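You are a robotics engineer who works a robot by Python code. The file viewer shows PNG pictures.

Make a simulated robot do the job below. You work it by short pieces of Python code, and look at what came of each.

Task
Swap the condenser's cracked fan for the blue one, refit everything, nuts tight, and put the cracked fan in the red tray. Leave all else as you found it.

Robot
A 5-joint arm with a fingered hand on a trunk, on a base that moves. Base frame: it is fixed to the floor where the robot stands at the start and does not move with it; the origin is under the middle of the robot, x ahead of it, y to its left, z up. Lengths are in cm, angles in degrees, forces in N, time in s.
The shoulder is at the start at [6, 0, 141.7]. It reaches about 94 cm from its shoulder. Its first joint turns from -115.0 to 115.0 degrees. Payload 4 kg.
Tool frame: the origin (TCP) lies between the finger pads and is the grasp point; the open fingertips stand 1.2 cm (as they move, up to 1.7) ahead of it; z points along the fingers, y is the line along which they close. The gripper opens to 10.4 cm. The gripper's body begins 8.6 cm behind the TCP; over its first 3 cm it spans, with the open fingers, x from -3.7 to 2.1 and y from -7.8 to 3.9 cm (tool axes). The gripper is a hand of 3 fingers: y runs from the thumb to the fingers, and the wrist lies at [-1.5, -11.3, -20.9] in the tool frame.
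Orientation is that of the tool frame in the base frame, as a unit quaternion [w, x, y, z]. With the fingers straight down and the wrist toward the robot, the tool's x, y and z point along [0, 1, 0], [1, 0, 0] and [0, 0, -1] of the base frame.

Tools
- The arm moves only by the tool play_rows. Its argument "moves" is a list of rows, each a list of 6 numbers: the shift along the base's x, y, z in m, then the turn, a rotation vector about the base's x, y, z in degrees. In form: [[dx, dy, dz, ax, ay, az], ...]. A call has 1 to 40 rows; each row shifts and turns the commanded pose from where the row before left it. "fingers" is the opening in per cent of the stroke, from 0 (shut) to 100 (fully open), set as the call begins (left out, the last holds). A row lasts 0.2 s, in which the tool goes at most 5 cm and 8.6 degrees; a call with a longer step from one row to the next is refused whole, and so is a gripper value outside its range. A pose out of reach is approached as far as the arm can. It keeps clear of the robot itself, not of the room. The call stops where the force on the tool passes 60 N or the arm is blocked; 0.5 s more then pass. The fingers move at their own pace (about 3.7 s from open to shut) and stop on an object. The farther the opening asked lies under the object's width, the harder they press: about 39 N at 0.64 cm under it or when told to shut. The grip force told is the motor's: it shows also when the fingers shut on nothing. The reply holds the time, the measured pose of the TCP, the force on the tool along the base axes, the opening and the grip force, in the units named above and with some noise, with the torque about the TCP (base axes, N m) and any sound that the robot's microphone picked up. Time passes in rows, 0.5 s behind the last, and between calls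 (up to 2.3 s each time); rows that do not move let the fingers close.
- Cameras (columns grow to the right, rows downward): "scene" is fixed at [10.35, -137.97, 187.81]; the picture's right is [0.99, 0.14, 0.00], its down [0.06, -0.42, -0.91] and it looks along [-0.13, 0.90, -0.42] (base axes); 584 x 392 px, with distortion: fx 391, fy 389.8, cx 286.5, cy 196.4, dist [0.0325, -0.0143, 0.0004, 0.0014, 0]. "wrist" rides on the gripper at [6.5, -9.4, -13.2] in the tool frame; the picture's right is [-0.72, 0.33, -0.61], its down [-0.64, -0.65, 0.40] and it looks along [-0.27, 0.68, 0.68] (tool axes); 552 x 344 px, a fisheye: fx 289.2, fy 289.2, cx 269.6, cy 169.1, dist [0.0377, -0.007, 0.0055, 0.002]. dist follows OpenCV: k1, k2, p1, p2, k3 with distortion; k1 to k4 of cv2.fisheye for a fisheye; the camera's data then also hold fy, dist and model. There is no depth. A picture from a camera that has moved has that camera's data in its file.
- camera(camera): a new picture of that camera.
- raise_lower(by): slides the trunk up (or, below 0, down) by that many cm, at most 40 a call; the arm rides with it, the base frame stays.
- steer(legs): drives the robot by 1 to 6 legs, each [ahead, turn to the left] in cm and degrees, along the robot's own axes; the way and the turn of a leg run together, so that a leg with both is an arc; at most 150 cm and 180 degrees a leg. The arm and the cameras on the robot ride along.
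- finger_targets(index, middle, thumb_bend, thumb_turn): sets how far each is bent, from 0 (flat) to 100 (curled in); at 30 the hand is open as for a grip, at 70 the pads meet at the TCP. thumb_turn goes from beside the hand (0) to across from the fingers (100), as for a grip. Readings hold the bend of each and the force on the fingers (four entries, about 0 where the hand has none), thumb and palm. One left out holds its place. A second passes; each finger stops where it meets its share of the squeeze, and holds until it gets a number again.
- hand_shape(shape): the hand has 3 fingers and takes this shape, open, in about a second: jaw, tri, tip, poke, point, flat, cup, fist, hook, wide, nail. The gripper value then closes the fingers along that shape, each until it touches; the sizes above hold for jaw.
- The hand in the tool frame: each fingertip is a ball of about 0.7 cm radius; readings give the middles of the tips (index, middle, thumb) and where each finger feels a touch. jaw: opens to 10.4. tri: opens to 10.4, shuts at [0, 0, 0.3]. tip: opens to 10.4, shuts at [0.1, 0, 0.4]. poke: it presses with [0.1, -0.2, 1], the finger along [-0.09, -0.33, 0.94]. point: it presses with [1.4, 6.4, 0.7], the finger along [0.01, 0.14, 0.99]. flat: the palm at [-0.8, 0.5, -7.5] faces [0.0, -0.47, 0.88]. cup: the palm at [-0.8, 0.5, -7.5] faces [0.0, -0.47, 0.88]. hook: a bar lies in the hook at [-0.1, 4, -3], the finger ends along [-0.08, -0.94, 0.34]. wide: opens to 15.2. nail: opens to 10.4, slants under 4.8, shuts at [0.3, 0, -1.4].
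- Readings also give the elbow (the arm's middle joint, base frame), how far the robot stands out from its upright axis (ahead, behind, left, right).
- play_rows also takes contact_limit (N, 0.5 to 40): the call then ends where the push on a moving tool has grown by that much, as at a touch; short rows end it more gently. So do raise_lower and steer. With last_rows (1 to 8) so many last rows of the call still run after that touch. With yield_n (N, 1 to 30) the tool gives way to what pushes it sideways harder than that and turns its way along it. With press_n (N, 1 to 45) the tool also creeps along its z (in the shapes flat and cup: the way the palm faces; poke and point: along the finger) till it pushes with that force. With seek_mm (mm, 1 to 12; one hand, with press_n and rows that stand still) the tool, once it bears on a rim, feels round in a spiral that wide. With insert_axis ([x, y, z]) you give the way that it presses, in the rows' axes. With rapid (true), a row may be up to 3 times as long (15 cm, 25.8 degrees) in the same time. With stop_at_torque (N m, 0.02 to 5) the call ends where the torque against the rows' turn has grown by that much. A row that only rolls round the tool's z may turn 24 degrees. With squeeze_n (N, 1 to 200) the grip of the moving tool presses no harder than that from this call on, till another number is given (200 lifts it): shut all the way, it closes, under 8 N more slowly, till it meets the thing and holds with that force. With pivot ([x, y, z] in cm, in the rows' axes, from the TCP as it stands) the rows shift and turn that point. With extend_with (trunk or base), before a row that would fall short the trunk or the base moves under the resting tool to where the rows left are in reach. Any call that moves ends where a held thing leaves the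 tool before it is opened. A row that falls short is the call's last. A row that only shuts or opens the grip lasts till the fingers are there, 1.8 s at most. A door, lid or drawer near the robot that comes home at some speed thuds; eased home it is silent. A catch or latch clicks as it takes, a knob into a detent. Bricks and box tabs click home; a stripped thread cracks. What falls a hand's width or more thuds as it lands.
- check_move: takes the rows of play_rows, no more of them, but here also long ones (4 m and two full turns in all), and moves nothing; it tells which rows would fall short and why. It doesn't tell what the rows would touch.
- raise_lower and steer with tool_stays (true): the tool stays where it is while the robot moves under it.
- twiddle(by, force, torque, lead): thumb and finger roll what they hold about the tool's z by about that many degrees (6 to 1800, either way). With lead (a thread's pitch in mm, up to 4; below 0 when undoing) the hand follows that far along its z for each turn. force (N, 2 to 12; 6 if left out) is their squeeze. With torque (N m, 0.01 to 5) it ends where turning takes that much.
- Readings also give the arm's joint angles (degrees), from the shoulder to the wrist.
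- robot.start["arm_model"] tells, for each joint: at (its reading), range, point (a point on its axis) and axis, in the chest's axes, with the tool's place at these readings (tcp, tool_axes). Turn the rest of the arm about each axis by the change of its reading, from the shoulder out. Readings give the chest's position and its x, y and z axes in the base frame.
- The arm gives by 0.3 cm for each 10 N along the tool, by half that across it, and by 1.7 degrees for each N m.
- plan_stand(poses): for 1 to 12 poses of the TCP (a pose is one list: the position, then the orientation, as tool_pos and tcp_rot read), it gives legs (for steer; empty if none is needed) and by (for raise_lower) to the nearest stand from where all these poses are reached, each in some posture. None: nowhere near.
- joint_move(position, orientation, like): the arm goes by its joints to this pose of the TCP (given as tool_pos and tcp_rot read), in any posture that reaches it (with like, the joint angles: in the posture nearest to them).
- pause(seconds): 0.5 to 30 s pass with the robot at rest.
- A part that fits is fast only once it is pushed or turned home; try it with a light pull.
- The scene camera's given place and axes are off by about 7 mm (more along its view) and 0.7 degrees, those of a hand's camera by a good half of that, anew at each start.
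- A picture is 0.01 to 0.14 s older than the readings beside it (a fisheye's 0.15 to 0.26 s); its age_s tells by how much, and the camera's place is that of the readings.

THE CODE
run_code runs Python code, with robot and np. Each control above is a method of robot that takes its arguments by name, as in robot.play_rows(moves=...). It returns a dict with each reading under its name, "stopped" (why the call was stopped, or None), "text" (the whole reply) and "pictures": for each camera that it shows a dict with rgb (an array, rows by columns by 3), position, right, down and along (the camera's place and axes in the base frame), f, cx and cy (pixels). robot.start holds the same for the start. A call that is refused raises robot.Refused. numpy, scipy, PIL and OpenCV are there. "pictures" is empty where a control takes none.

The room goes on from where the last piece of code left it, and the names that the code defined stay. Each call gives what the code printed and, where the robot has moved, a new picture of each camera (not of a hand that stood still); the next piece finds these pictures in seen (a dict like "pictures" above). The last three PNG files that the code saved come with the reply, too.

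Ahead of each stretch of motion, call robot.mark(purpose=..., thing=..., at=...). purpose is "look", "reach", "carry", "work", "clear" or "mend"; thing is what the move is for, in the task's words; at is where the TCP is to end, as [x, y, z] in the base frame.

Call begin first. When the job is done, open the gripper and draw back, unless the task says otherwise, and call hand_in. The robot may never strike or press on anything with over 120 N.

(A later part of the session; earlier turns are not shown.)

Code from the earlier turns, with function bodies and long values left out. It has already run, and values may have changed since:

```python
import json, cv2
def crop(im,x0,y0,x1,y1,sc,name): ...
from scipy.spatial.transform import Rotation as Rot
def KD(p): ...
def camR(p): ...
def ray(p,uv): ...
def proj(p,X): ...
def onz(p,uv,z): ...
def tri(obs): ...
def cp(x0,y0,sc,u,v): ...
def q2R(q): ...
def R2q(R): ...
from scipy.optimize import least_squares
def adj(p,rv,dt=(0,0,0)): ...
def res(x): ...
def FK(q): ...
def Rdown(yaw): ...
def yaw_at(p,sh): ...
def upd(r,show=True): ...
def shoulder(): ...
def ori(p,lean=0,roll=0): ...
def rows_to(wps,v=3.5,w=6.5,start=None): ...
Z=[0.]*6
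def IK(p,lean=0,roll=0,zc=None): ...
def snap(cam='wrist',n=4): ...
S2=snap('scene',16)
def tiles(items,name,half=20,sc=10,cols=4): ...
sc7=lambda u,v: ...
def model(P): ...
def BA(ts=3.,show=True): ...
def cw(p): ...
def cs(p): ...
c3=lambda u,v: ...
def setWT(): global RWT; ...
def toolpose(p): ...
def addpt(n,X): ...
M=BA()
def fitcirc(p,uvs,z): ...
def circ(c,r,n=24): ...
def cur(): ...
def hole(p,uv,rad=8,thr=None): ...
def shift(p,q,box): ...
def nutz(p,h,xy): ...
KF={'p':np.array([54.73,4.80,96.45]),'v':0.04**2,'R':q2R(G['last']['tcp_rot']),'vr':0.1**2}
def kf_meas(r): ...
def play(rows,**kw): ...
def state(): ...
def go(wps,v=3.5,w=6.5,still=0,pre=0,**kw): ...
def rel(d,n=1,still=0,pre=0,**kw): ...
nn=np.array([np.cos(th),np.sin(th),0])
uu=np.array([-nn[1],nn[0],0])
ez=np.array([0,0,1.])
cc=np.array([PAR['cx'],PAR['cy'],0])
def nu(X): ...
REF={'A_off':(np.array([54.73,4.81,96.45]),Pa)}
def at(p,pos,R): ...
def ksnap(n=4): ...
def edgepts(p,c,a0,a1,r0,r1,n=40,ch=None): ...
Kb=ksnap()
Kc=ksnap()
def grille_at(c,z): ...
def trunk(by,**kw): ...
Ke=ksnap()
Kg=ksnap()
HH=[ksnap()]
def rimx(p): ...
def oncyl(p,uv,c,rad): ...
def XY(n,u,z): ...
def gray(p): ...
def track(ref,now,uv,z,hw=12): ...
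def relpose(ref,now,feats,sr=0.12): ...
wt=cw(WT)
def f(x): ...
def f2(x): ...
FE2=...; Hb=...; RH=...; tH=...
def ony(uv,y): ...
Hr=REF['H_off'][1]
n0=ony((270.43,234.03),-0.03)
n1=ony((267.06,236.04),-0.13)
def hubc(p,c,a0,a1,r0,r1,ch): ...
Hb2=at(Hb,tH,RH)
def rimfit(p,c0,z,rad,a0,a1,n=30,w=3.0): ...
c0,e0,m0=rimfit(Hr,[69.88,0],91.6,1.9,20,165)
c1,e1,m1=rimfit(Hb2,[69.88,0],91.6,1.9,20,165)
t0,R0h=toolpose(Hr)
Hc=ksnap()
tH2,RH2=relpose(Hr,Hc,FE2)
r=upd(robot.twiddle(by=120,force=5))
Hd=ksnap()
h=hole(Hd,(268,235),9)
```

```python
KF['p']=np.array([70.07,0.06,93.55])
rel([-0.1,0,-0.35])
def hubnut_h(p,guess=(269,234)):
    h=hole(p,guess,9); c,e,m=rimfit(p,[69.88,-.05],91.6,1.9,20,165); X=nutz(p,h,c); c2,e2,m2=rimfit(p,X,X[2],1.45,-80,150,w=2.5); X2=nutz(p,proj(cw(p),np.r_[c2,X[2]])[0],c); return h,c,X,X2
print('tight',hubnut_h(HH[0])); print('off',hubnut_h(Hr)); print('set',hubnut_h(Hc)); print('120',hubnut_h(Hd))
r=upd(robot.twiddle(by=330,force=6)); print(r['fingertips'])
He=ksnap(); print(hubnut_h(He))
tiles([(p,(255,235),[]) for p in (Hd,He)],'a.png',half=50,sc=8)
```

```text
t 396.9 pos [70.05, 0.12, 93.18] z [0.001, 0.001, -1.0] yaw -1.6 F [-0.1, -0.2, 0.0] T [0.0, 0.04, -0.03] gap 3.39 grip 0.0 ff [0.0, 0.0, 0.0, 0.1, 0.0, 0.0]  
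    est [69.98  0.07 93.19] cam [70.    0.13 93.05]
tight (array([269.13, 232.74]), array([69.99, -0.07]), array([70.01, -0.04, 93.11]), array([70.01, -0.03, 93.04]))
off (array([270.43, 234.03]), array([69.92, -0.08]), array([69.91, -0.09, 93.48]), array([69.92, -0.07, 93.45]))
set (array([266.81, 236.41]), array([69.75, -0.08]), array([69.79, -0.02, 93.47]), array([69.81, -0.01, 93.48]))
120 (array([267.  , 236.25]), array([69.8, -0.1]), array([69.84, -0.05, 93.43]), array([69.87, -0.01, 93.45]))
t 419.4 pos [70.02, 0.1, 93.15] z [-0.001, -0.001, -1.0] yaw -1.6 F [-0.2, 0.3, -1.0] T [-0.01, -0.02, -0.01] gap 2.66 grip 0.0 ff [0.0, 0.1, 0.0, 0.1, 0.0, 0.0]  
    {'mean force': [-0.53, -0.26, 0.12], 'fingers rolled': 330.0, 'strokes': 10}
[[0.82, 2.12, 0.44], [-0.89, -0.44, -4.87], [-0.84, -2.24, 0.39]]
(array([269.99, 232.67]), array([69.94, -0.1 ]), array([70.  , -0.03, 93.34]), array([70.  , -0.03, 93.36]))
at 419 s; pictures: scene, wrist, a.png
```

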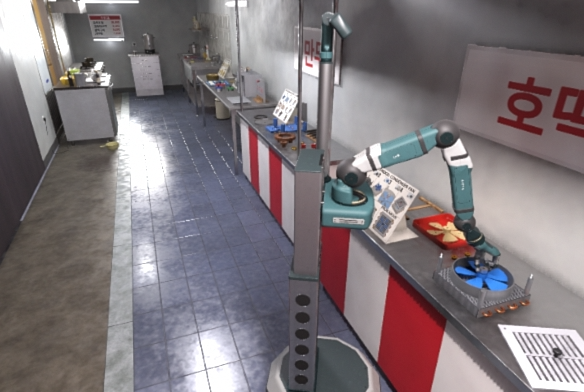

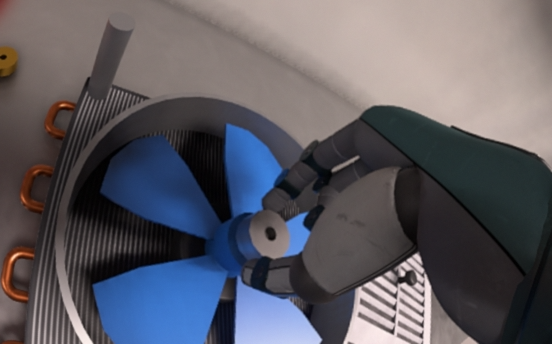

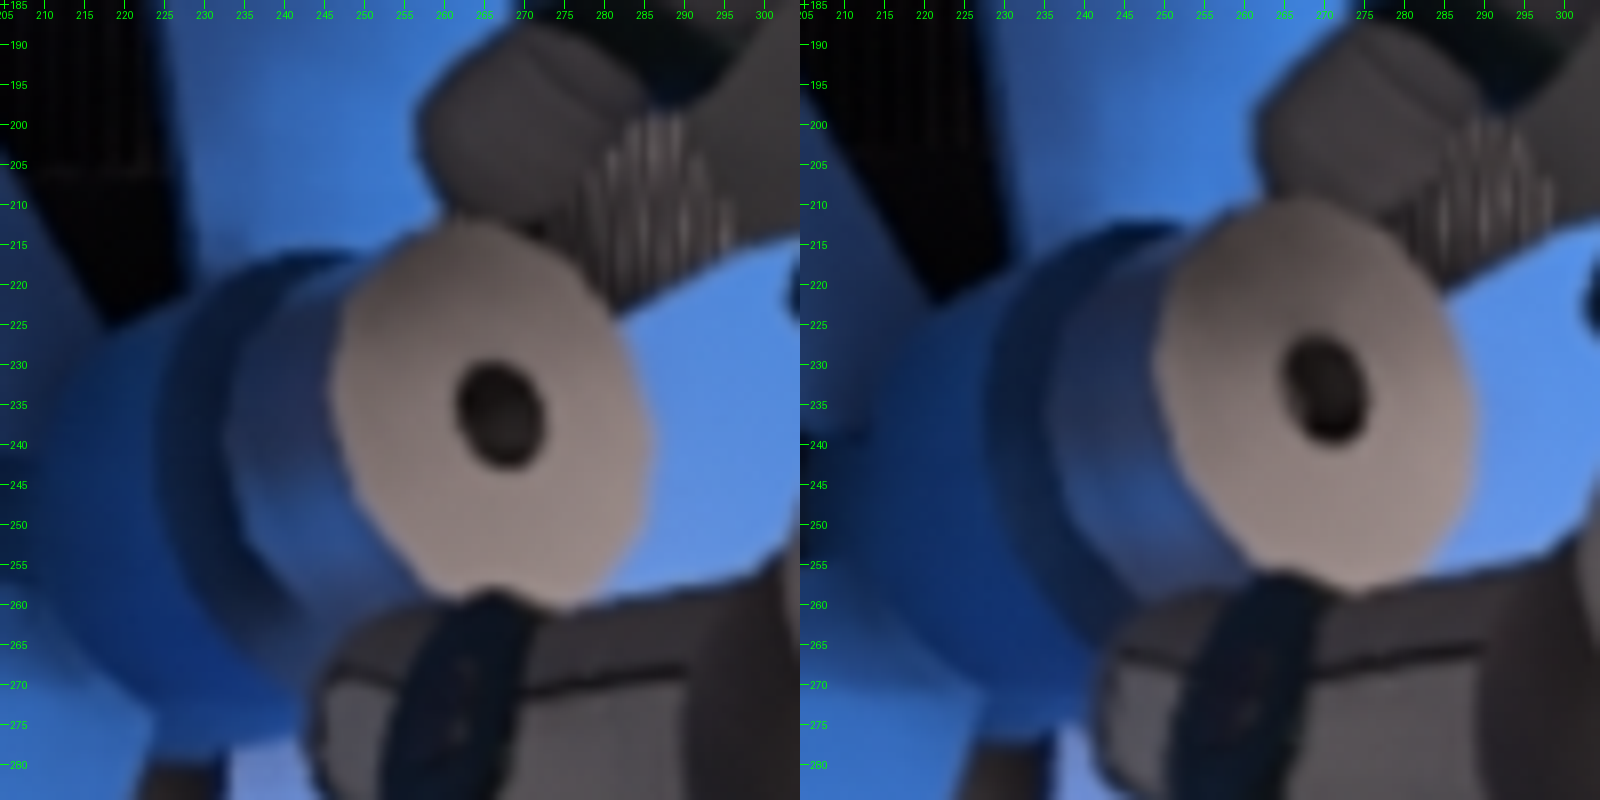

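```python
rel([0,0,-0.2])
r=upd(robot.twiddle(by=370,force=6)); print(r['fingertips'])
Hf=ksnap(); print(hubnut_h(Hf))
r=upd(robot.twiddle(by=340,force=10)); print(r['fingertips'])
Hg=ksnap(); print(hubnut_h(Hg))
tiles([(p,(255,235),[]) for p in (Hf,Hg,HH[0])],'a.png',half=40,sc=7)
```

```text
t 420.1 pos [70.1, 0.03, 92.85] z [-0.001, -0.001, -1.0] yaw -1.6 F [0.4, 1.1, 0.4] T [-0.01, -0.03, 0.01] gap 3.42 grip 0.0 ff [0.0, 0.0, 0.0, 0.0, 0.1, 0.1]  
    est [70.    0.07 92.98] cam [70.14  0.07 92.98]
t 444.6 pos [70.11, 0.03, 92.86] z [-0.001, 0.001, -1.0] yaw -1.5 F [0.2, -0.4, 0.3] T [0.01, 0.0, 0.0] gap 2.81 grip 0.0 ff [0.0, 0.1, 0.0, 0.0, 0.2, 0.0]  
    {'mean force': [0.05, -0.14, 0.12], 'fingers rolled': 369.0, 'strokes': 11}
[[0.8, 2.1, 0.42], [-0.94, -0.42, -4.89], [-0.81, -2.24, 0.26]]
(array([270.51, 232.71]), array([69.92, -0.1 ]), array([69.98, -0.03, 93.2 ]), array([69.98, -0.02, 93.22]))
t 467.1 pos [70.11, 0.04, 92.87] z [-0.001, 0.001, -1.0] yaw -1.5 F [0.8, 0.4, 1.1] T [-0.01, -0.03, 0.01] gap 2.6 grip 0.1 ff [0.0, 0.0, 0.1, 0.0, 0.1, 0.0]  
    {'mean force': [-1.18, -0.24, 0.02], 'fingers rolled': 341.0, 'strokes': 10}
[[0.89, 2.09, 0.44], [-0.94, -0.42, -4.89], [-0.84, -2.11, 0.41]]
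(array([269.29, 233.47]), array([69.92, -0.1 ]), array([69.97, -0.03, 93.08]), array([69.98, -0.01, 93.09]))
at 467 s; pictures: scene, wrist, a.png
```

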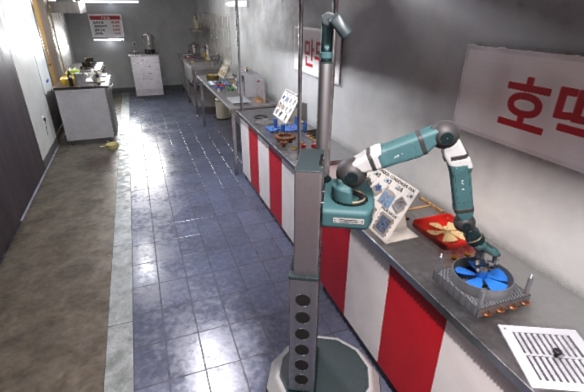

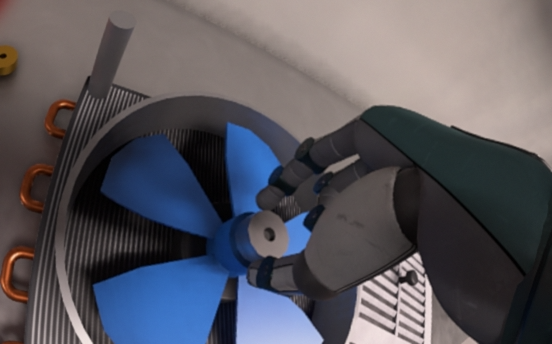

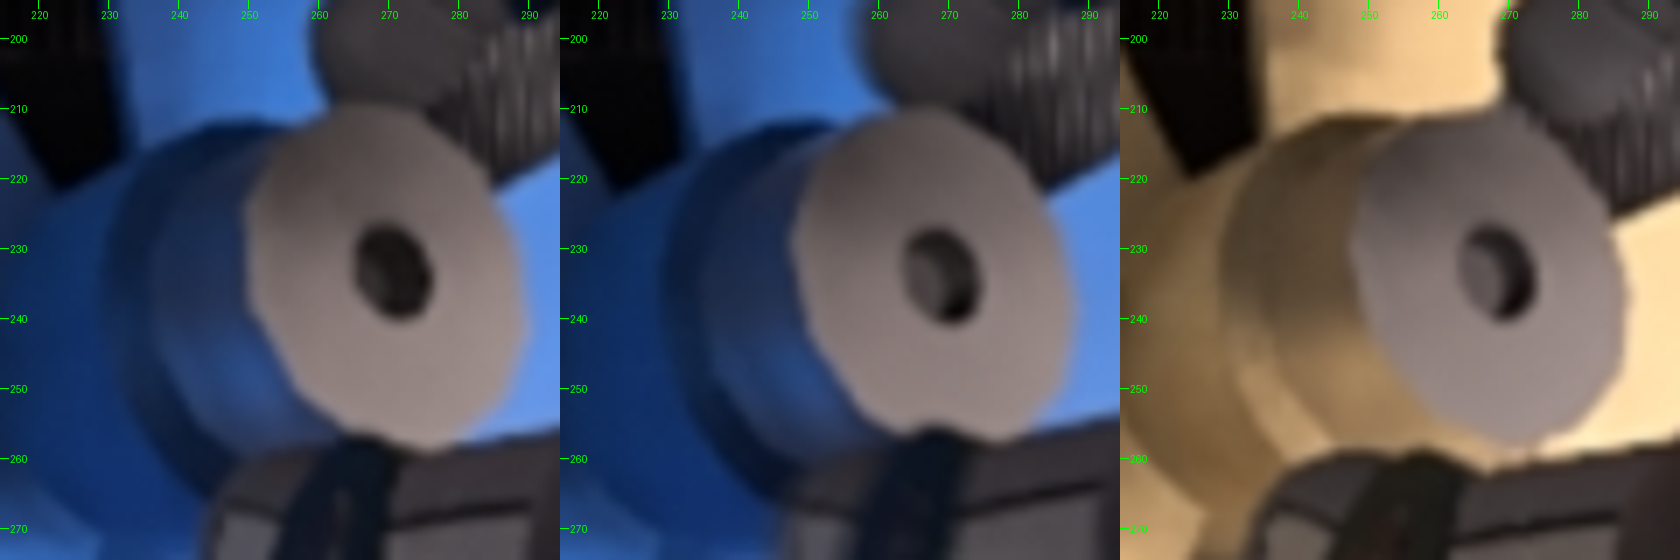

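```python
r=upd(robot.twiddle(by=240,force=12)); print(r['text'])
Hh=ksnap(); print(hubnut_h(Hh))
tiles([(p,(255,235),[]) for p in (Hg,Hh,HH[0])],'a.png',half=40,sc=7)
```

```text
t 481.9 pos [70.13, -0.01, 92.87] z [0.001, -0.001, -1.0] yaw -1.6 F [0.1, 0.4, 0.2] T [-0.01, 0.03, 0.01] gap 3.31 grip 0.1 ff [0.1, 0.0, 0.0, 0.1, 0.0, 0.0] STOP it turns too hard, or the strokes slip, at about 0.30 N m
    {'mean force': [-1.27, -0.23, -0.03], 'fingers rolled': 210.0, 'strokes': 6}
t: 481.9
tool_pos: [70.13, -0.01, 92.87]
tcp_rot: [0.001, 0.717, 0.697, 0.0]
ft_force: [0.1, 0.4, 0.2]
mean force: [-1.27, -0.23, -0.03]
wrist_torque: [-0.01, 0.03, 0.01]
finger_gap: 3.31
grasp_force: 0.1
shape: tip
bend: [57.0, 94.0, 58.0, 100.0]
finger forces: [0.1, 0.0, 0.0, 0.1, 0.0, 0.0]
fingertips: [[0.1, 2.37, 0.39], [-0.79, -0.23, -4.89], [-0.06, -2.51, 0.28]]
joint angles: [1.7, 55.3, 0.0, 109.9, 0.0, -22.2, 0.0]
elbow: [46.37, -0.81, 147.37]
trunk travel left (down, up): [-82.3, 16.7]
robot x, y, heading: [9.98, -0.06, 0.0]
stands out: [65.0, 28.6, 32.6, 32.6]
chest position: [10.02, 0.04, 130.97]
chest axes: [[1.0, 0.0013, 0.0], [-0.0013, 1.0, -0.0002], [0.0, 0.0002, 1.0]]
fingers rolled: 210.0
strokes: 6
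stopped: it turns too hard, or the strokes slip, at about 0.30 N m
(array([267.96, 233.18]), array([69.89, -0.02]), array([69.94,  0.04, 93.06]), array([69.95,  0.05, 93.03]))
at 482 s; pictures: scene, wrist, a.png
```

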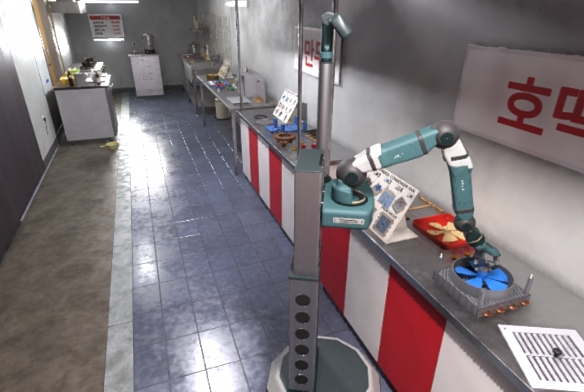

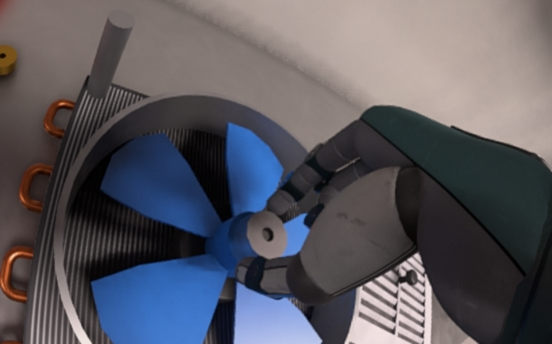

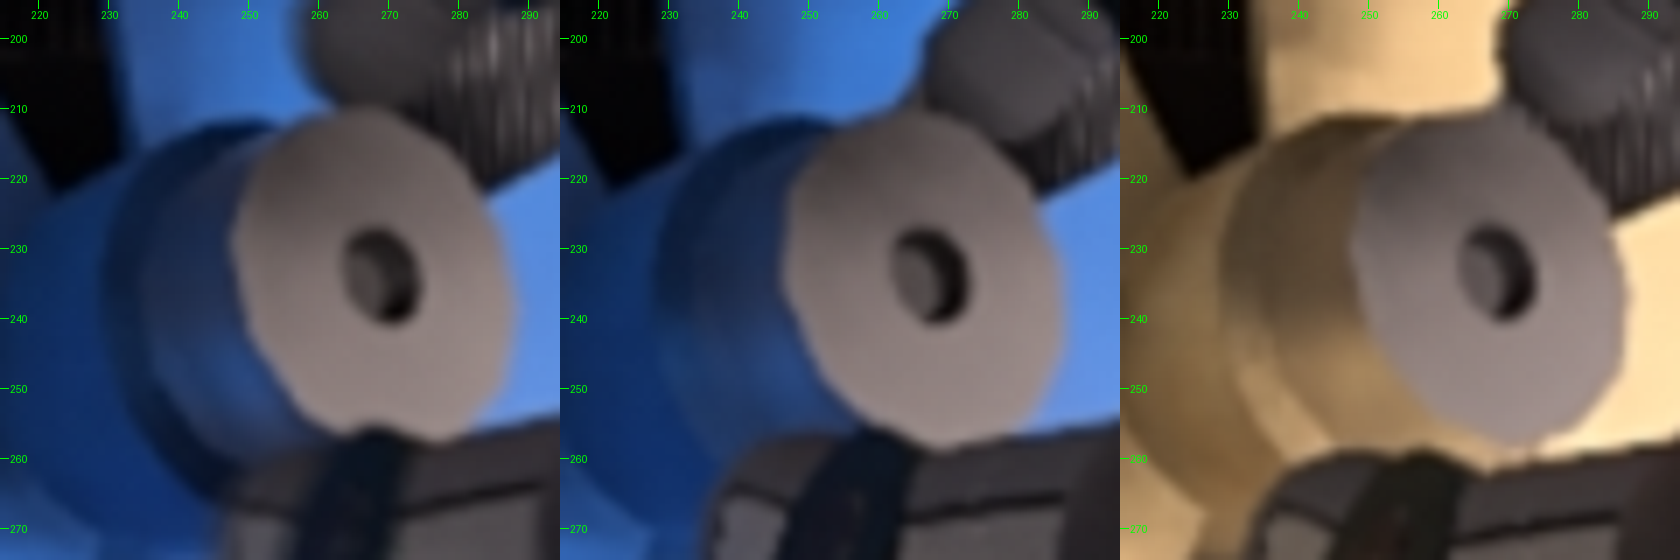

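```python
KF['p']=np.array([70.04,0.04,92.93]); KF['v']=0.04**2
robot.mark(purpose='clear',thing='hub nut',at=[70,0,99.5])
r=go([[70.02,0.04,96],[69.95,0.04,99.5]],v=3,fingers=42)
r=upd(robot.hand_shape(shape='tri')); kf_meas(r)
WN=ksnap()
a=REF['K_down'][0]
robot.mark(purpose='reach',thing='grille knob',at=[84.6,-31.8,85.1])
r=go([[72,-5,100],[80,-23,98],[a[0],a[1],91],[a[0],a[1],87.5]],v=4.5,fingers=38,still=3)
Kh=ksnap()
FG=[((97,34),82.9,14),((119,79),82.9),((241,125),82.9),((97,155),82.9),((80,230),82.9),((70,300),82.9),((246,315),82.9),((345,320),82.9,10),((240,170),82.9)]
tK,RK=relpose(REF['K_down'][1],Kh,FG); print(tK)
crop(WN['rgb'],0,0,552,344,2,'a.png')
```

```text
t 483.0 pos [70.01, 0.07, 99.44] z [0.001, -0.001, -1.0] yaw -1.6 F [-0.4, -0.1, 0.7] T [0.02, 0.0, 0.02] gap 4.19 grip 0.1 ff [0.0, 0.1, 0.1, 0.0, 0.0, 0.0]  
    est [69.97  0.05 99.47] cam [70.    0.04 99.33]
t 483.9 pos [70.05, 0.09, 99.47] z [0.001, 0.001, -1.0] yaw -1.6 F [-0.8, 0.7, -0.3] T [0.02, -0.04, 0.0] gap 10.13 grip 0.0 ff [0.2, 0.1, 0.1, 0.0, 0.0, 0.0]  
    est [69.98  0.05 99.46] cam [70.04  0.05 99.37]
t 487.2 pos [84.69, -31.7, 87.6] z [-0.001, -0.003, -1.0] yaw -25.6 F [-0.4, -0.6, -0.9] T [-0.01, 0.02, -0.04] gap 3.9 grip 0.0 ff [0.0, 0.0, 0.0, 0.1, 0.0, 0.1]  
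    {'mean force': [0.18, -0.3, -0.18]}
    est [ 84.68 -31.76  87.52] cam [ 84.81 -31.76  87.4 ]
n 8 corr [-0.04 -0.1   0.07 -0.09 -0.14 -0.04] sd [0.01 0.01 0.01 0.09 0.11 0.03] res [ 0.1 -0.  -0.  -0.  -0.1 -0.1 -0.   0.3  0.  -0.1 -0.2  0.1  0.  -0.   0.5 -0.1]
[ 84.64 -31.87  87.59]
at 487 s; pictures: scene, wrist, a.png
```

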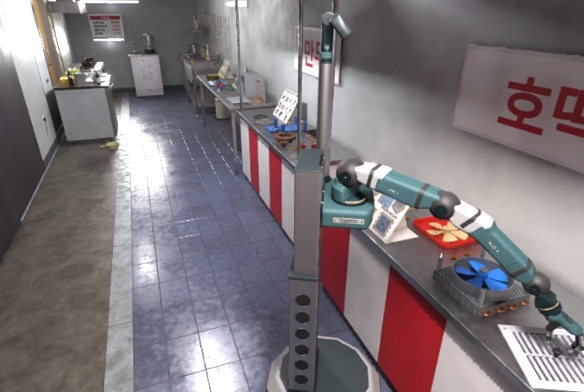

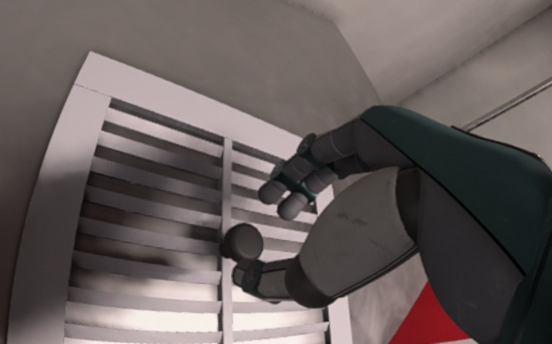

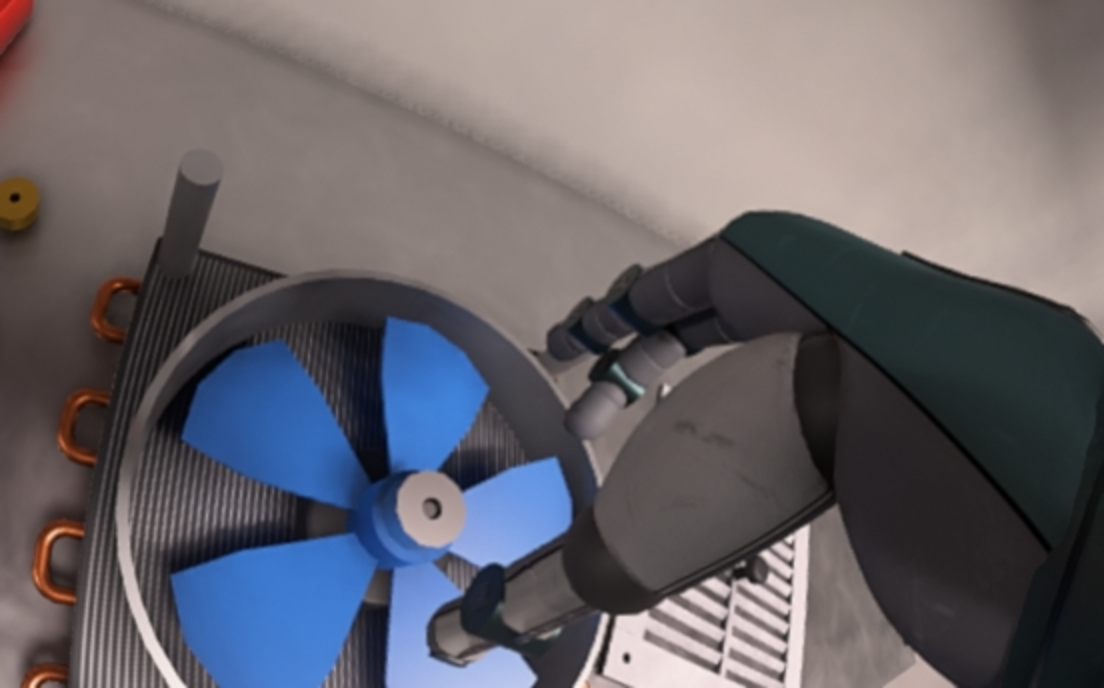

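```python
ZG=94.76
FG0=[((95,32),ZG,14),((117,77),ZG,9),((241,124),ZG,9),((79,65),ZG,9),((103,133),ZG,7),((97,155),ZG,7),((89,180),ZG,7),((80,230),ZG,7),((70,303),ZG,7),((246,315),ZG,8),((246,280),ZG,8),((351,330),ZG,7),((240,170),ZG,7),((30,190),ZG,8),((8,300),ZG,7),((371,320),ZG,7),((180,70),ZG,8),((300,125),ZG,8)]
# edge-based pose: straight edges of the grille's top face, taken from the picture with the grille in place
def edge_on(p,cam,X,T,w=2.5):
    im=gray(p); u=proj(cam,X); tg=proj(cam,X+0.05*T)-u; nr=np.c_[tg[:,1],-tg[:,0]]; nr/=np.linalg.norm(nr,axis=1)[:,None]; tg/=np.linalg.norm(tg,axis=1)[:,None]; ss=np.arange(-w-.5,w+.5,.05); out=[];st=[]
    for q,m,t in zip(u,nr,tg):
        v=0
        for k in(-2,-1,0,1,2):
            L=(q+k*t+ss[:,None]*m).astype(np.float32); v=v+cv2.remap(im,L[None,:,0],L[None,:,1],cv2.INTER_CUBIC)[0]/5
        g=np.abs(v[20:]-v[:-20]); i=np.argmax(g); out.append(q+ss[i+10]*m); st.append(g[i])
    return np.array(out),nr,np.array(st)
tg0,Rg0=toolpose(Kb)
tq,Rq=relpose(Kb,at(Kh,tg0+[0,0,2.4],Rg0),FG0,sr=2); print(tq-tg0,np.degrees((Rq*Rg0.inv()).as_rotvec()))
tq,Rq=relpose(Kb,at(Kg,tg0+[0,0,.2],Rg0),FG0,sr=2); print(tq-tg0,np.degrees((Rq*Rg0.inv()).as_rotvec()))
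tq,Rq=relpose(Kb,at(Kc,tg0+[0,0,.2],Rg0),FG0,sr=2); print(tq-tg0,np.degrees((Rq*Rg0.inv()).as_rotvec()))
tq,Rq=relpose(Kb,at(Ke,tg0+[0,0,.2],Rg0),FG0,sr=2); print(tq-tg0,np.degrees((Rq*Rg0.inv()).as_rotvec()))
crop(Kb['rgb'],0,0,552,344,3,'a.png')
```

```text
n 13 corr [-0.02 -0.   -0.07 -0.18 -0.3   0.75] sd [0.03 0.02 0.01 0.09 0.2  0.06] res [-0.  -0.3  0.1 -0.5 -0.2  0.1 -0.   0.  -0.3  0.3  0.4 -1.2 -0.   1.3 -0.1 -0.2 -1.9  4.6  0.6 -5.1  1.9 11.9  5.8  2.4 -1.7 -0.9]
[-0.02 -0.    2.33] [-0.18 -0.3   0.75]
n 14 corr [-0.    0.02 -0.02 -0.32  0.45  0.52] sd [0.01 0.01 0.01 0.1  0.12 0.03] res [-0.9 -0.6 -0.6 -0.4 -0.   0.1 -1.   0.1 -1.   0.8  0.7 -5.2 -0.  -0.  -0.3 -0.1 -0.1 -1.9  1.3 -8.5  0.1  0.1  1.   9.4 13.5  5.6  3.   1. ]
[-0.    0.02  0.18] [-0.32  0.45  0.52]
n 13 corr [-0.01 -0.01 -0.   -0.42 -1.18 -0.34] sd [0.02 0.01 0.01 0.06 0.18 0.09] res [ -0.5  -0.3   0.   -0.1  -0.   -0.4  -0.6   0.3  -0.6   0.6   0.2  -0.   -4.4   0.1   0.3  -1.7  -0.2  -0.4   4.2 -12.6   0.    1.9  13.7   5.4  19.    7.8]
[-0.01 -0.01  0.2 ] [-0.42 -1.18 -0.34]
n 12 corr [-0.01 -0.   -0.01  0.44 -1.91  0.58] sd [0.02 0.02 0.01 0.09 0.11 0.07] res [-0.3 -0.1 -0.3 -0.2  0.   0.1 -0.5  0.2 -0.6  0.6  0.4 -2.4 -0.   0.3  0.1  0.1  1.6 -6.3 -0.6 -3.7 14.   5.5  2.   0. ]
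[-0.01 -0.    0.19] [ 0.44 -1.91  0.58]
at 487 s; pictures: a.png
```

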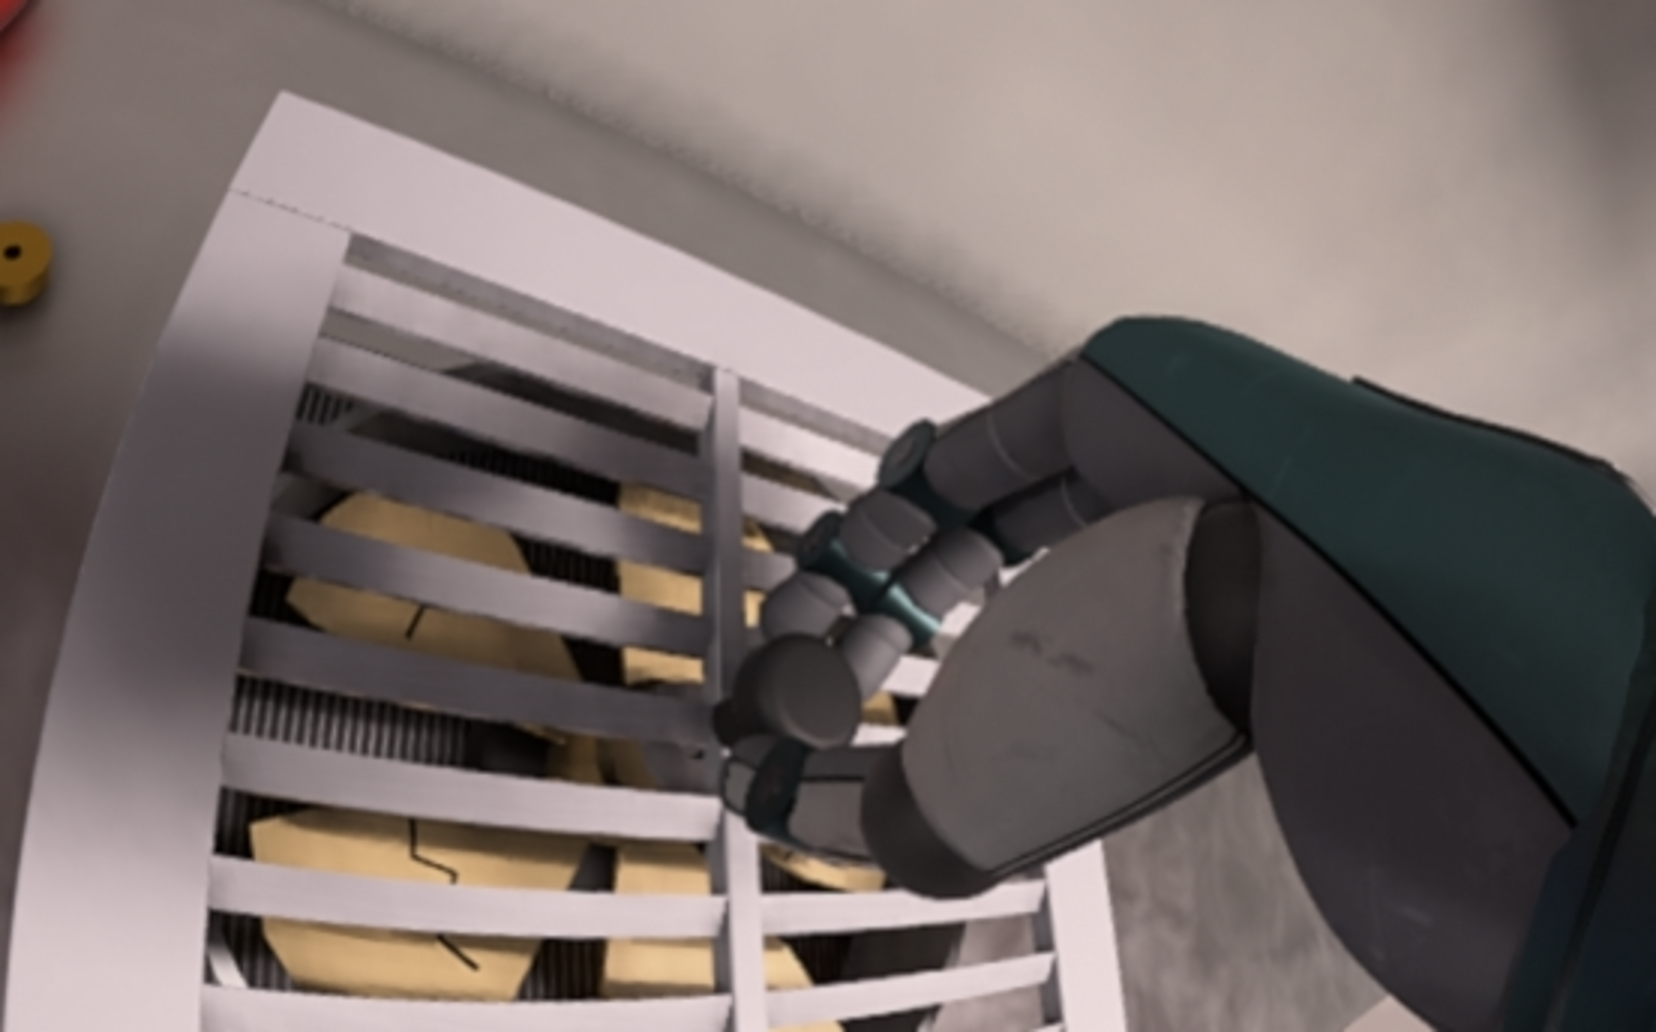

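```python
KF['p']=tK.copy(); KF['v']=0.04**2
r=rel([0,0,-2.5],n=4,still=1)
r=play([Z]*4,fingers=0,squeeze_n=16); print(r['fingertips'])
Ki=ksnap()
# edge model
camb=cw(Kb); EP=[];ET=[]
def addline(uvs,T,n):
    a,b=[onz(camb,c3(*u),ZG) for u in uvs]; X=a+np.linspace(0,1,n)[:,None]*(b-a); Tt=np.tile(T,(n,1)); e,nr,st=edge_on(Kb,camb,X,Tt,1.5)
    Y=np.array([onz(camb,q,ZG) for q in e]); k=st>6; m=np.cross(ez,T); d=Y@m; fit=np.polyval(np.polyfit((Y@T)[k],d[k],1),Y@T); k&=np.abs(d-fit)<0.04
    print(k.sum(),n,np.round(((Y-cc)@m)[k][[0,-1]],2)); EP.extend(Y[k]); ET.extend(Tt[k])
addline([(268,115),(9,1010)],nn,30); addline([(305,100),(970,395)],uu,25); addline([(1103,860),(1124,1020)],nn,10); addline([(370,238),(695,359)],uu,12)
addline([(757,870),(766,1020)],nn,6); addline([(260,862),(700,897)],uu,12); addline([(790,897),(1020,882)],uu,8); addline([(260,988),(700,1008)],uu,10); addline([(790,1004),(1020,965)],uu,8)
EP=np.array(EP);ET=np.array(ET)
def gpose(p,x0=None):
    x=np.zeros(6) if x0 is None else np.array(x0,float)
    cam=lambda x: cw(at(p,tg0+x[:3],Rot.from_rotvec(np.radians(x[3:]))*Rg0))
    for w in (5,3,1.5,1.2):
        e,nr,st=edge_on(p,cam(x),EP,ET,w); k=st>5
        o=least_squares(lambda x:((proj(cam(x),EP[k])-e[k])*nr[k]).sum(1)/0.2,x,loss='cauchy' if w<4 else 'soft_l1'); x=o.x
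    print('tool in grille frame',x,'n',k.sum(),'med',np.median(np.abs(o.fun)).round(2)*.2); return x
gpose(Kb);gpose(Kc,[0,0,.2,0,-1,0]);gpose(Ki,[0,0,-.1,0,0,.7])
robot.mark(purpose='carry',thing='grille',at=[69.95,0.03,96.9])
r=rel([0,0,1.5],n=3)
r=trunk(11); print(r['fingertips'])
```

```text
t 488.6 pos [84.6, -31.82, 85.02] z [-0.001, -0.003, -1.0] yaw -25.6 F [-0.5, -0.7, -0.9] T [0.02, 0.0, -0.02] gap 3.9 grip 0.1 ff [0.0, 0.0, 0.0, 0.0, 0.0, 0.0]  
    est [ 84.64 -31.86  85.07] cam [ 84.72 -31.85  85.09]
t 490.5 pos [84.6, -31.83, 84.99] z [-0.001, -0.003, -1.0] yaw -25.6 F [0.5, -1.1, -0.1] T [0.02, 0.01, 0.03] gap 1.8 grip 15.7 ff [7.8, 6.9, 0.1, 0.0, 14.3, 0.1]  
    {'mean force': [-0.01, 0.1, 0.1], 'touch': [[0.68, 1.2, 0.32], [-0.59, 1.08, 0.29], [-0.07, -1.3, 0.29]]}
[[0.86, 1.59, 0.38], [-0.98, 1.52, 0.43], [0.02, -1.78, 0.32]]
26 30 [13.11 13.06]
24 25 [-12.96 -12.92]
10 10 [-13.1  -13.12]
12 12 [-9.36 -9.39]
6 6 [-0.38 -0.36]
8 12 [3.67 3.64]
5 8 [3.6  3.67]
7 10 [5.66 5.72]
code66:10: RankWarning: Polyfit may be poorly conditioned
  Y=np.array([onz(camb,q,ZG) for q in e]); k=st>6; m=np.cross(ez,T); d=Y@m; fit=np.polyval(np.polyfit((Y@T)[k],d[k],1),Y@T); k&=np.abs(d-fit)<0.04
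1 8 [5.71 5.71]
tool in grille frame [ 0.   -0.01  0.    0.03  0.08 -0.01] n 99 med 0.06999999999999999
tool in grille frame [ 0.01 -0.04  0.2  -0.23 -1.27 -0.07] n 99 med 0.128
tool in grille frame [ 0.01 -0.06 -0.13 -0.15  0.46  0.87] n 98 med 0.17
t 491.5 pos [84.57, -31.79, 86.48] z [-0.001, -0.003, -1.0] yaw -25.6 F [-0.2, 0.6, -2.9] T [0.0, 0.01, -0.04] gap 1.76 grip 16.0 ff [7.8, 6.5, 0.1, 0.0, 13.6, 0.0]  
    {'touch': [[0.7, 1.15, 0.42], [-0.57, 1.12, 0.38], [0.04, -1.24, 0.39]]}
    est [ 84.64 -31.85  86.55] cam [ 84.74 -31.94  86.45]
t 493.5 pos [84.63, -31.93, 97.34] z [0.0, -0.004, -1.0] yaw -25.6 F [-0.8, -0.1, -3.0] T [0.02, -0.01, -0.03] gap 1.67 grip 16.2 ff [7.9, 6.7, 0.0, 0.1, 13.5, 0.0]  
    {'touch': [[0.66, 1.09, 0.41], [-0.54, 1.09, 0.44], [-0.1, -1.24, 0.39]]}
    est [ 84.63 -31.88  97.47] cam [ 84.59 -31.86  97.38]
[[0.89, 1.52, 0.42], [-0.98, 1.52, 0.43], [-0.12, -1.79, 0.31]]
at 493 s; pictures: scene, wrist
```

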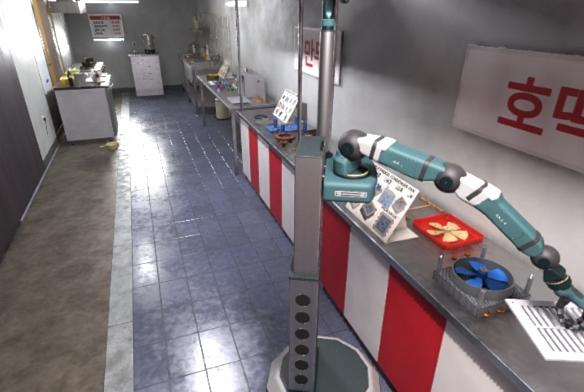

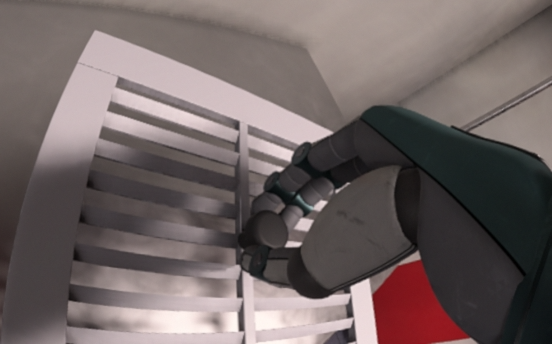

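```python
Kj=ksnap(); xg=gpose(Kj,[0,0,0,0,0,.8])
def grille_world(xg,t,R):
    # rigid motion that takes the grille from its mounted pose to where it is now
    Rt=Rot.from_rotvec(np.radians(xg[3:]))*Rg0; Rw=R*Rt.inv(); return lambda X: t+Rw.apply(np.array(X)-(tg0+xg[:3]))
HA_=np.array([54.78,4.72,ZG-.4]); HB_=np.array([85.04,-4.75,ZG-.4])
def solve(xg,z):
    def f(x):
        p=np.r_[x[:2],z]; g=grille_world(xg,p,ori(p,x[2],x[3])); a,b=g(HA_)-HA_,g(HB_)-HB_; return np.r_[a[:2],b[:2],a[2]-b[2]]
    o=least_squares(f,[69.95,0.03,0,0]); return np.r_[o.x[:2],z,o.x[2:]]
tgt=solve(xg,99.3); print(tgt, np.degrees((Rg0*ori(tg0).inv()).as_rotvec()))
p=KF['p']
r=go([[84.3,-31,100.2],[80,-22,101],[72.5,-5,100.8,tgt[3],tgt[4]],tgt],v=3.2,still=3)
```

```text
tool in grille frame [ 0.03 -0.05 -0.11  0.73  0.71  0.4 ] n 97 med 0.13
[70.    0.02 99.3  -0.94 -0.36] [ 0.   -0.06 -0.08]
t 498.1 pos [69.91, 0.25, 99.28] z [-0.021, 0.002, -1.0] yaw -1.3 F [0.0, 0.4, -3.3] T [-0.02, 0.01, -0.02] gap 1.55 grip 16.2 ff [9.1, 6.4, 0.0, 0.0, 13.9, 0.0]  
    {'mean force': [-0.18, 0.4, -3.19], 'touch': [[0.72, 1.04, 0.38], [-0.58, 1.09, 0.38], [-0.08, -1.29, 0.29]]}
    est [70.    0.15 99.3 ] cam [70.15  0.22 99.35]
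at 498 s; pictures: scene, wrist
```

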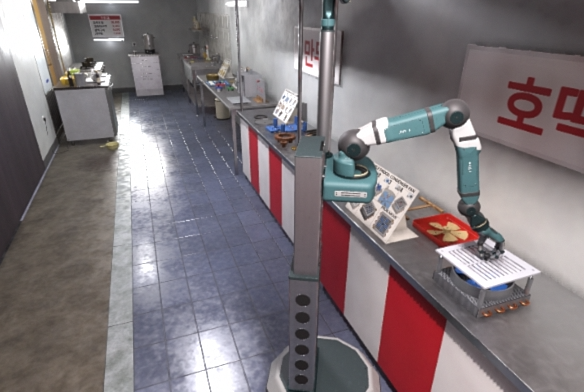

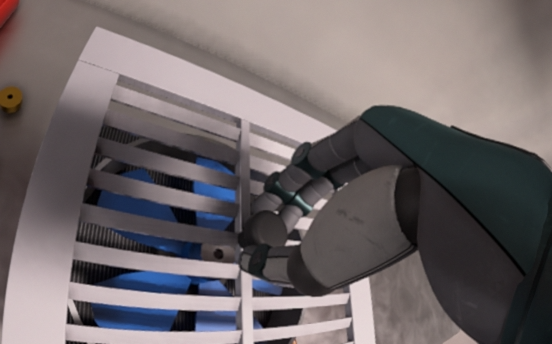

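```python
Kk=ksnap(8); xg=gpose(Kk,xg)
hn0=hole(Kc,c3(646,763),6); hb0=hole(Kc,c3(18,298),4); Xn=onz(cw(Kc),hn0,93.05); Xb=onz(cw(Kc),hb0,83.65); print(Xn,Xb,onz(cw(Kb),hole(Kb,c3(12,252),4),83.65))
def locate(p):
    hn=hole(p,proj(cw(p),Xn)[0],6); hb=hole(p,proj(cw(p),Xb)[0],4); t0,R0_=toolpose(p)
    def f(x):
        c=cw(at(p,t0+x[:3],Rot.from_rotvec(np.radians(x[3:]))*R0_)); return np.r_[(proj(c,[Xn,Xb])-[hn,hb]).ravel()/0.25,x[:3]/0.07,x[3:]/0.1]
    o=least_squares(f,np.zeros(6)); print('loc',o.x,o.fun[:4]); return t0+o.x[:3],Rot.from_rotvec(np.radians(o.x[3:]))*R0_,hn,hb
t,R,hn,hb=locate(Kk); g=grille_world(xg,t,R); print(t,'A',g(HA_)-HA_,'B',g(HB_)-HB_)
tiles([(Kc,hn0),(Kk,hn),(Kc,hb0),(Kk,hb)],'a.png',half=15,sc=12)
Sy=snap('scene',16)
# scene: edges of the grille
def sedges(Sp,gf,x0=np.zeros(3),dz=0):
    cam=cs(Sp); Xs=[];Ts=[]
    for a,b,lo,hi in (('NL','NR',.1,.92),('NR','FR',.08,.8),('FR','FL',.15,.55),('NL','FL',.2,.55)):
        for s_ in np.linspace(lo,hi,20): Xs.append(M[a]+s_*(M[b]-M[a])); Ts.append((M[b]-M[a])/26.2)
    X=gf(np.array(Xs)); Ts=np.array(Ts); e,nr,st=edge_on(Sp,cam,X,Ts,2.0); return ((e-proj(cam,X))*nr).sum(1),nr,X
d0,nr,X=sedges(S2,lambda X:X); d1,nr,X=sedges(Sy,g); print(np.median((d1-d0).reshape(4,2,10),axis=2))
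def f(x):
    Y=Rot.from_euler('z',x[2],degrees=True).apply(X-cc)+cc+[x[0],x[1],0]; return (((proj(cs(Sy),Y)-proj(cs(Sy),X))*nr).sum(1)-(d1-d0))/.15
print('scene says further off by',least_squares(f,np.zeros(3),loss='cauchy').x)
crop(Sy['rgb'],424,230,554,320,10,'b.png')
```

```text
tool in grille frame [ 0.04 -0.08 -0.08  0.22  2.43  0.48] n 98 med 0.126
[69.86 -0.   93.05] [72.46 25.32 83.65] [72.43 25.39 83.65]
loc [-0.01  0.03  0.01  0.    0.02  0.06] [ 0.07 -0.21 -0.33  0.14]
[69.99  0.19 99.31] A [0.07 0.27 2.04] B [0.04 0.18 2.77]
[[ 0.53  0.07]
 [-0.25  0.25]
 [-0.   -0.07]
 [ 0.3   0.38]]
scene says further off by [-0.09  0.2   0.54]
at 498 s; pictures: a.png, b.png
```

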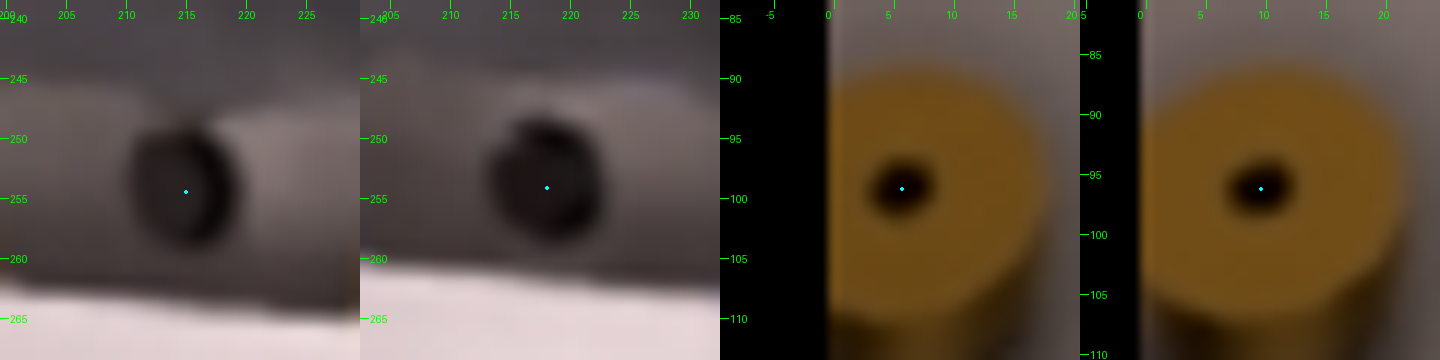

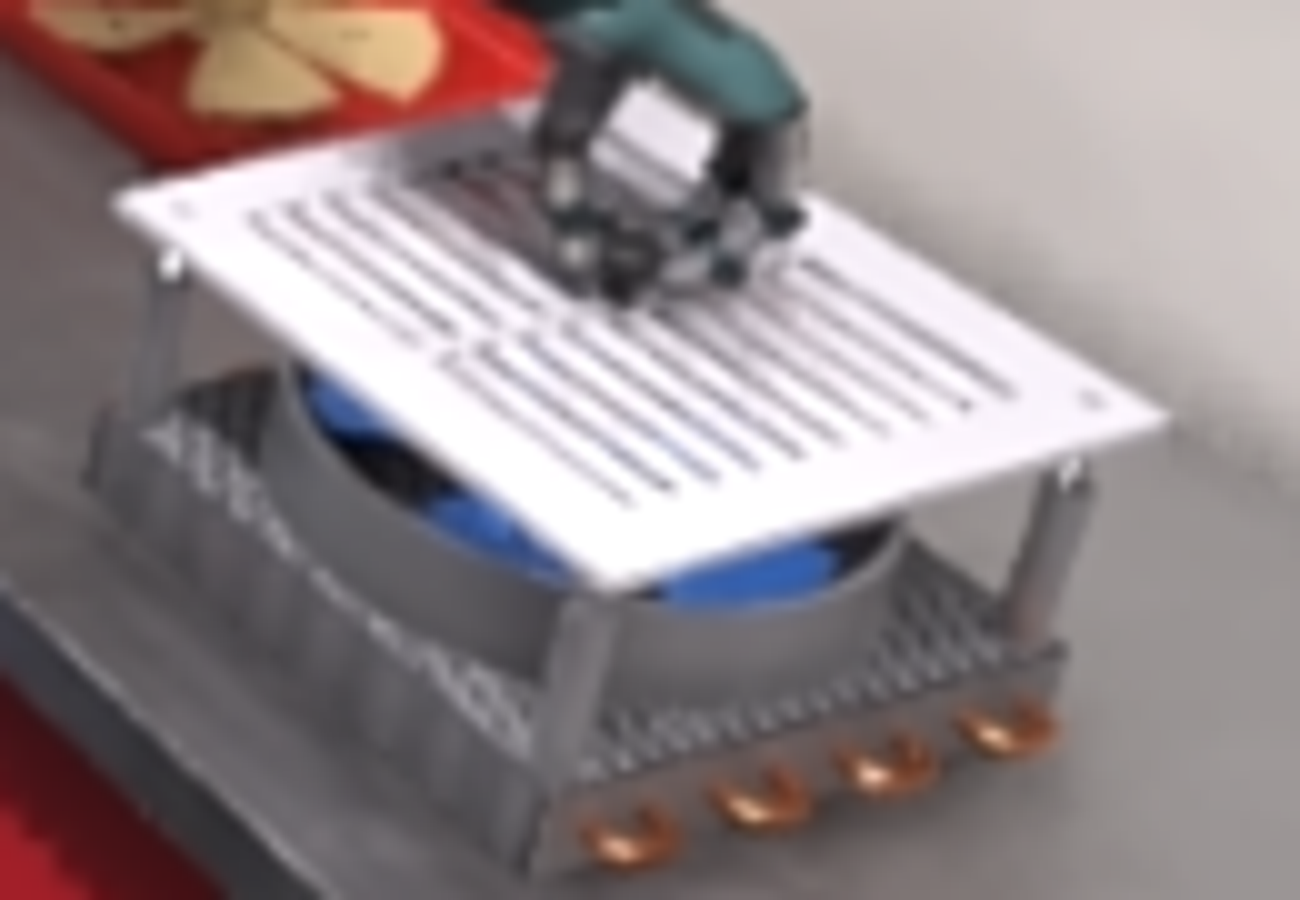

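```python
KF['p']=t.copy(); KF['v']=0.03**2; KF['R']=R
r=play([[-0.0004,-0.0022,-0.001,0,0,-0.23]]+[[0,0,-0.0018,0,0,0]]*9+[Z]*3,contact_limit=2.5)
Kl=ksnap(8); xg=gpose(Kl,xg)
t,R,hn,hb=locate(Kl); g=grille_world(xg,t,R); print(t,'A',g(HA_)-HA_,'B',g(HB_)-HB_)
g=grille_world(xg,*toolpose(Kl)); print('by KF: A',g(HA_)-HA_,'B',g(HB_)-HB_)
Sy=snap('scene',16); crop(Sy['rgb'],424,230,554,320,10,'b.png')
```

```text
t 500.8 pos [69.93, -0.04, 97.71] z [-0.018, -0.004, -1.0] yaw -1.5 F [-0.5, 0.0, -3.5] T [-0.02, 0.02, 0.0] gap 1.55 grip 16.2 ff [9.1, 6.4, 0.0, 0.0, 14.0, 0.0]  
    {'mean force': [-0.01, 0.08, -3.04], 'touch': [[0.69, 1.11, 0.36], [-0.54, 1.1, 0.41], [-0.01, -1.38, 0.41]]}
    est [69.94 -0.04 97.6 ] cam [69.9 -0.1 97.6]
tool in grille frame [ 0.03 -0.08 -0.08  0.18  2.41  0.1 ] n 98 med 0.10400000000000001
loc [ 0.06  0.14 -0.12 -0.11  0.04  0.11] [-0.36 -1.   -0.19  0.96]
[70.    0.1  97.49] A [0.06 0.11 0.22] B [0.07 0.16 0.93]
by KF: A [0.02 0.   0.34] B [ 0.01 -0.01  1.05]
at 501 s; pictures: scene, wrist, b.png
```

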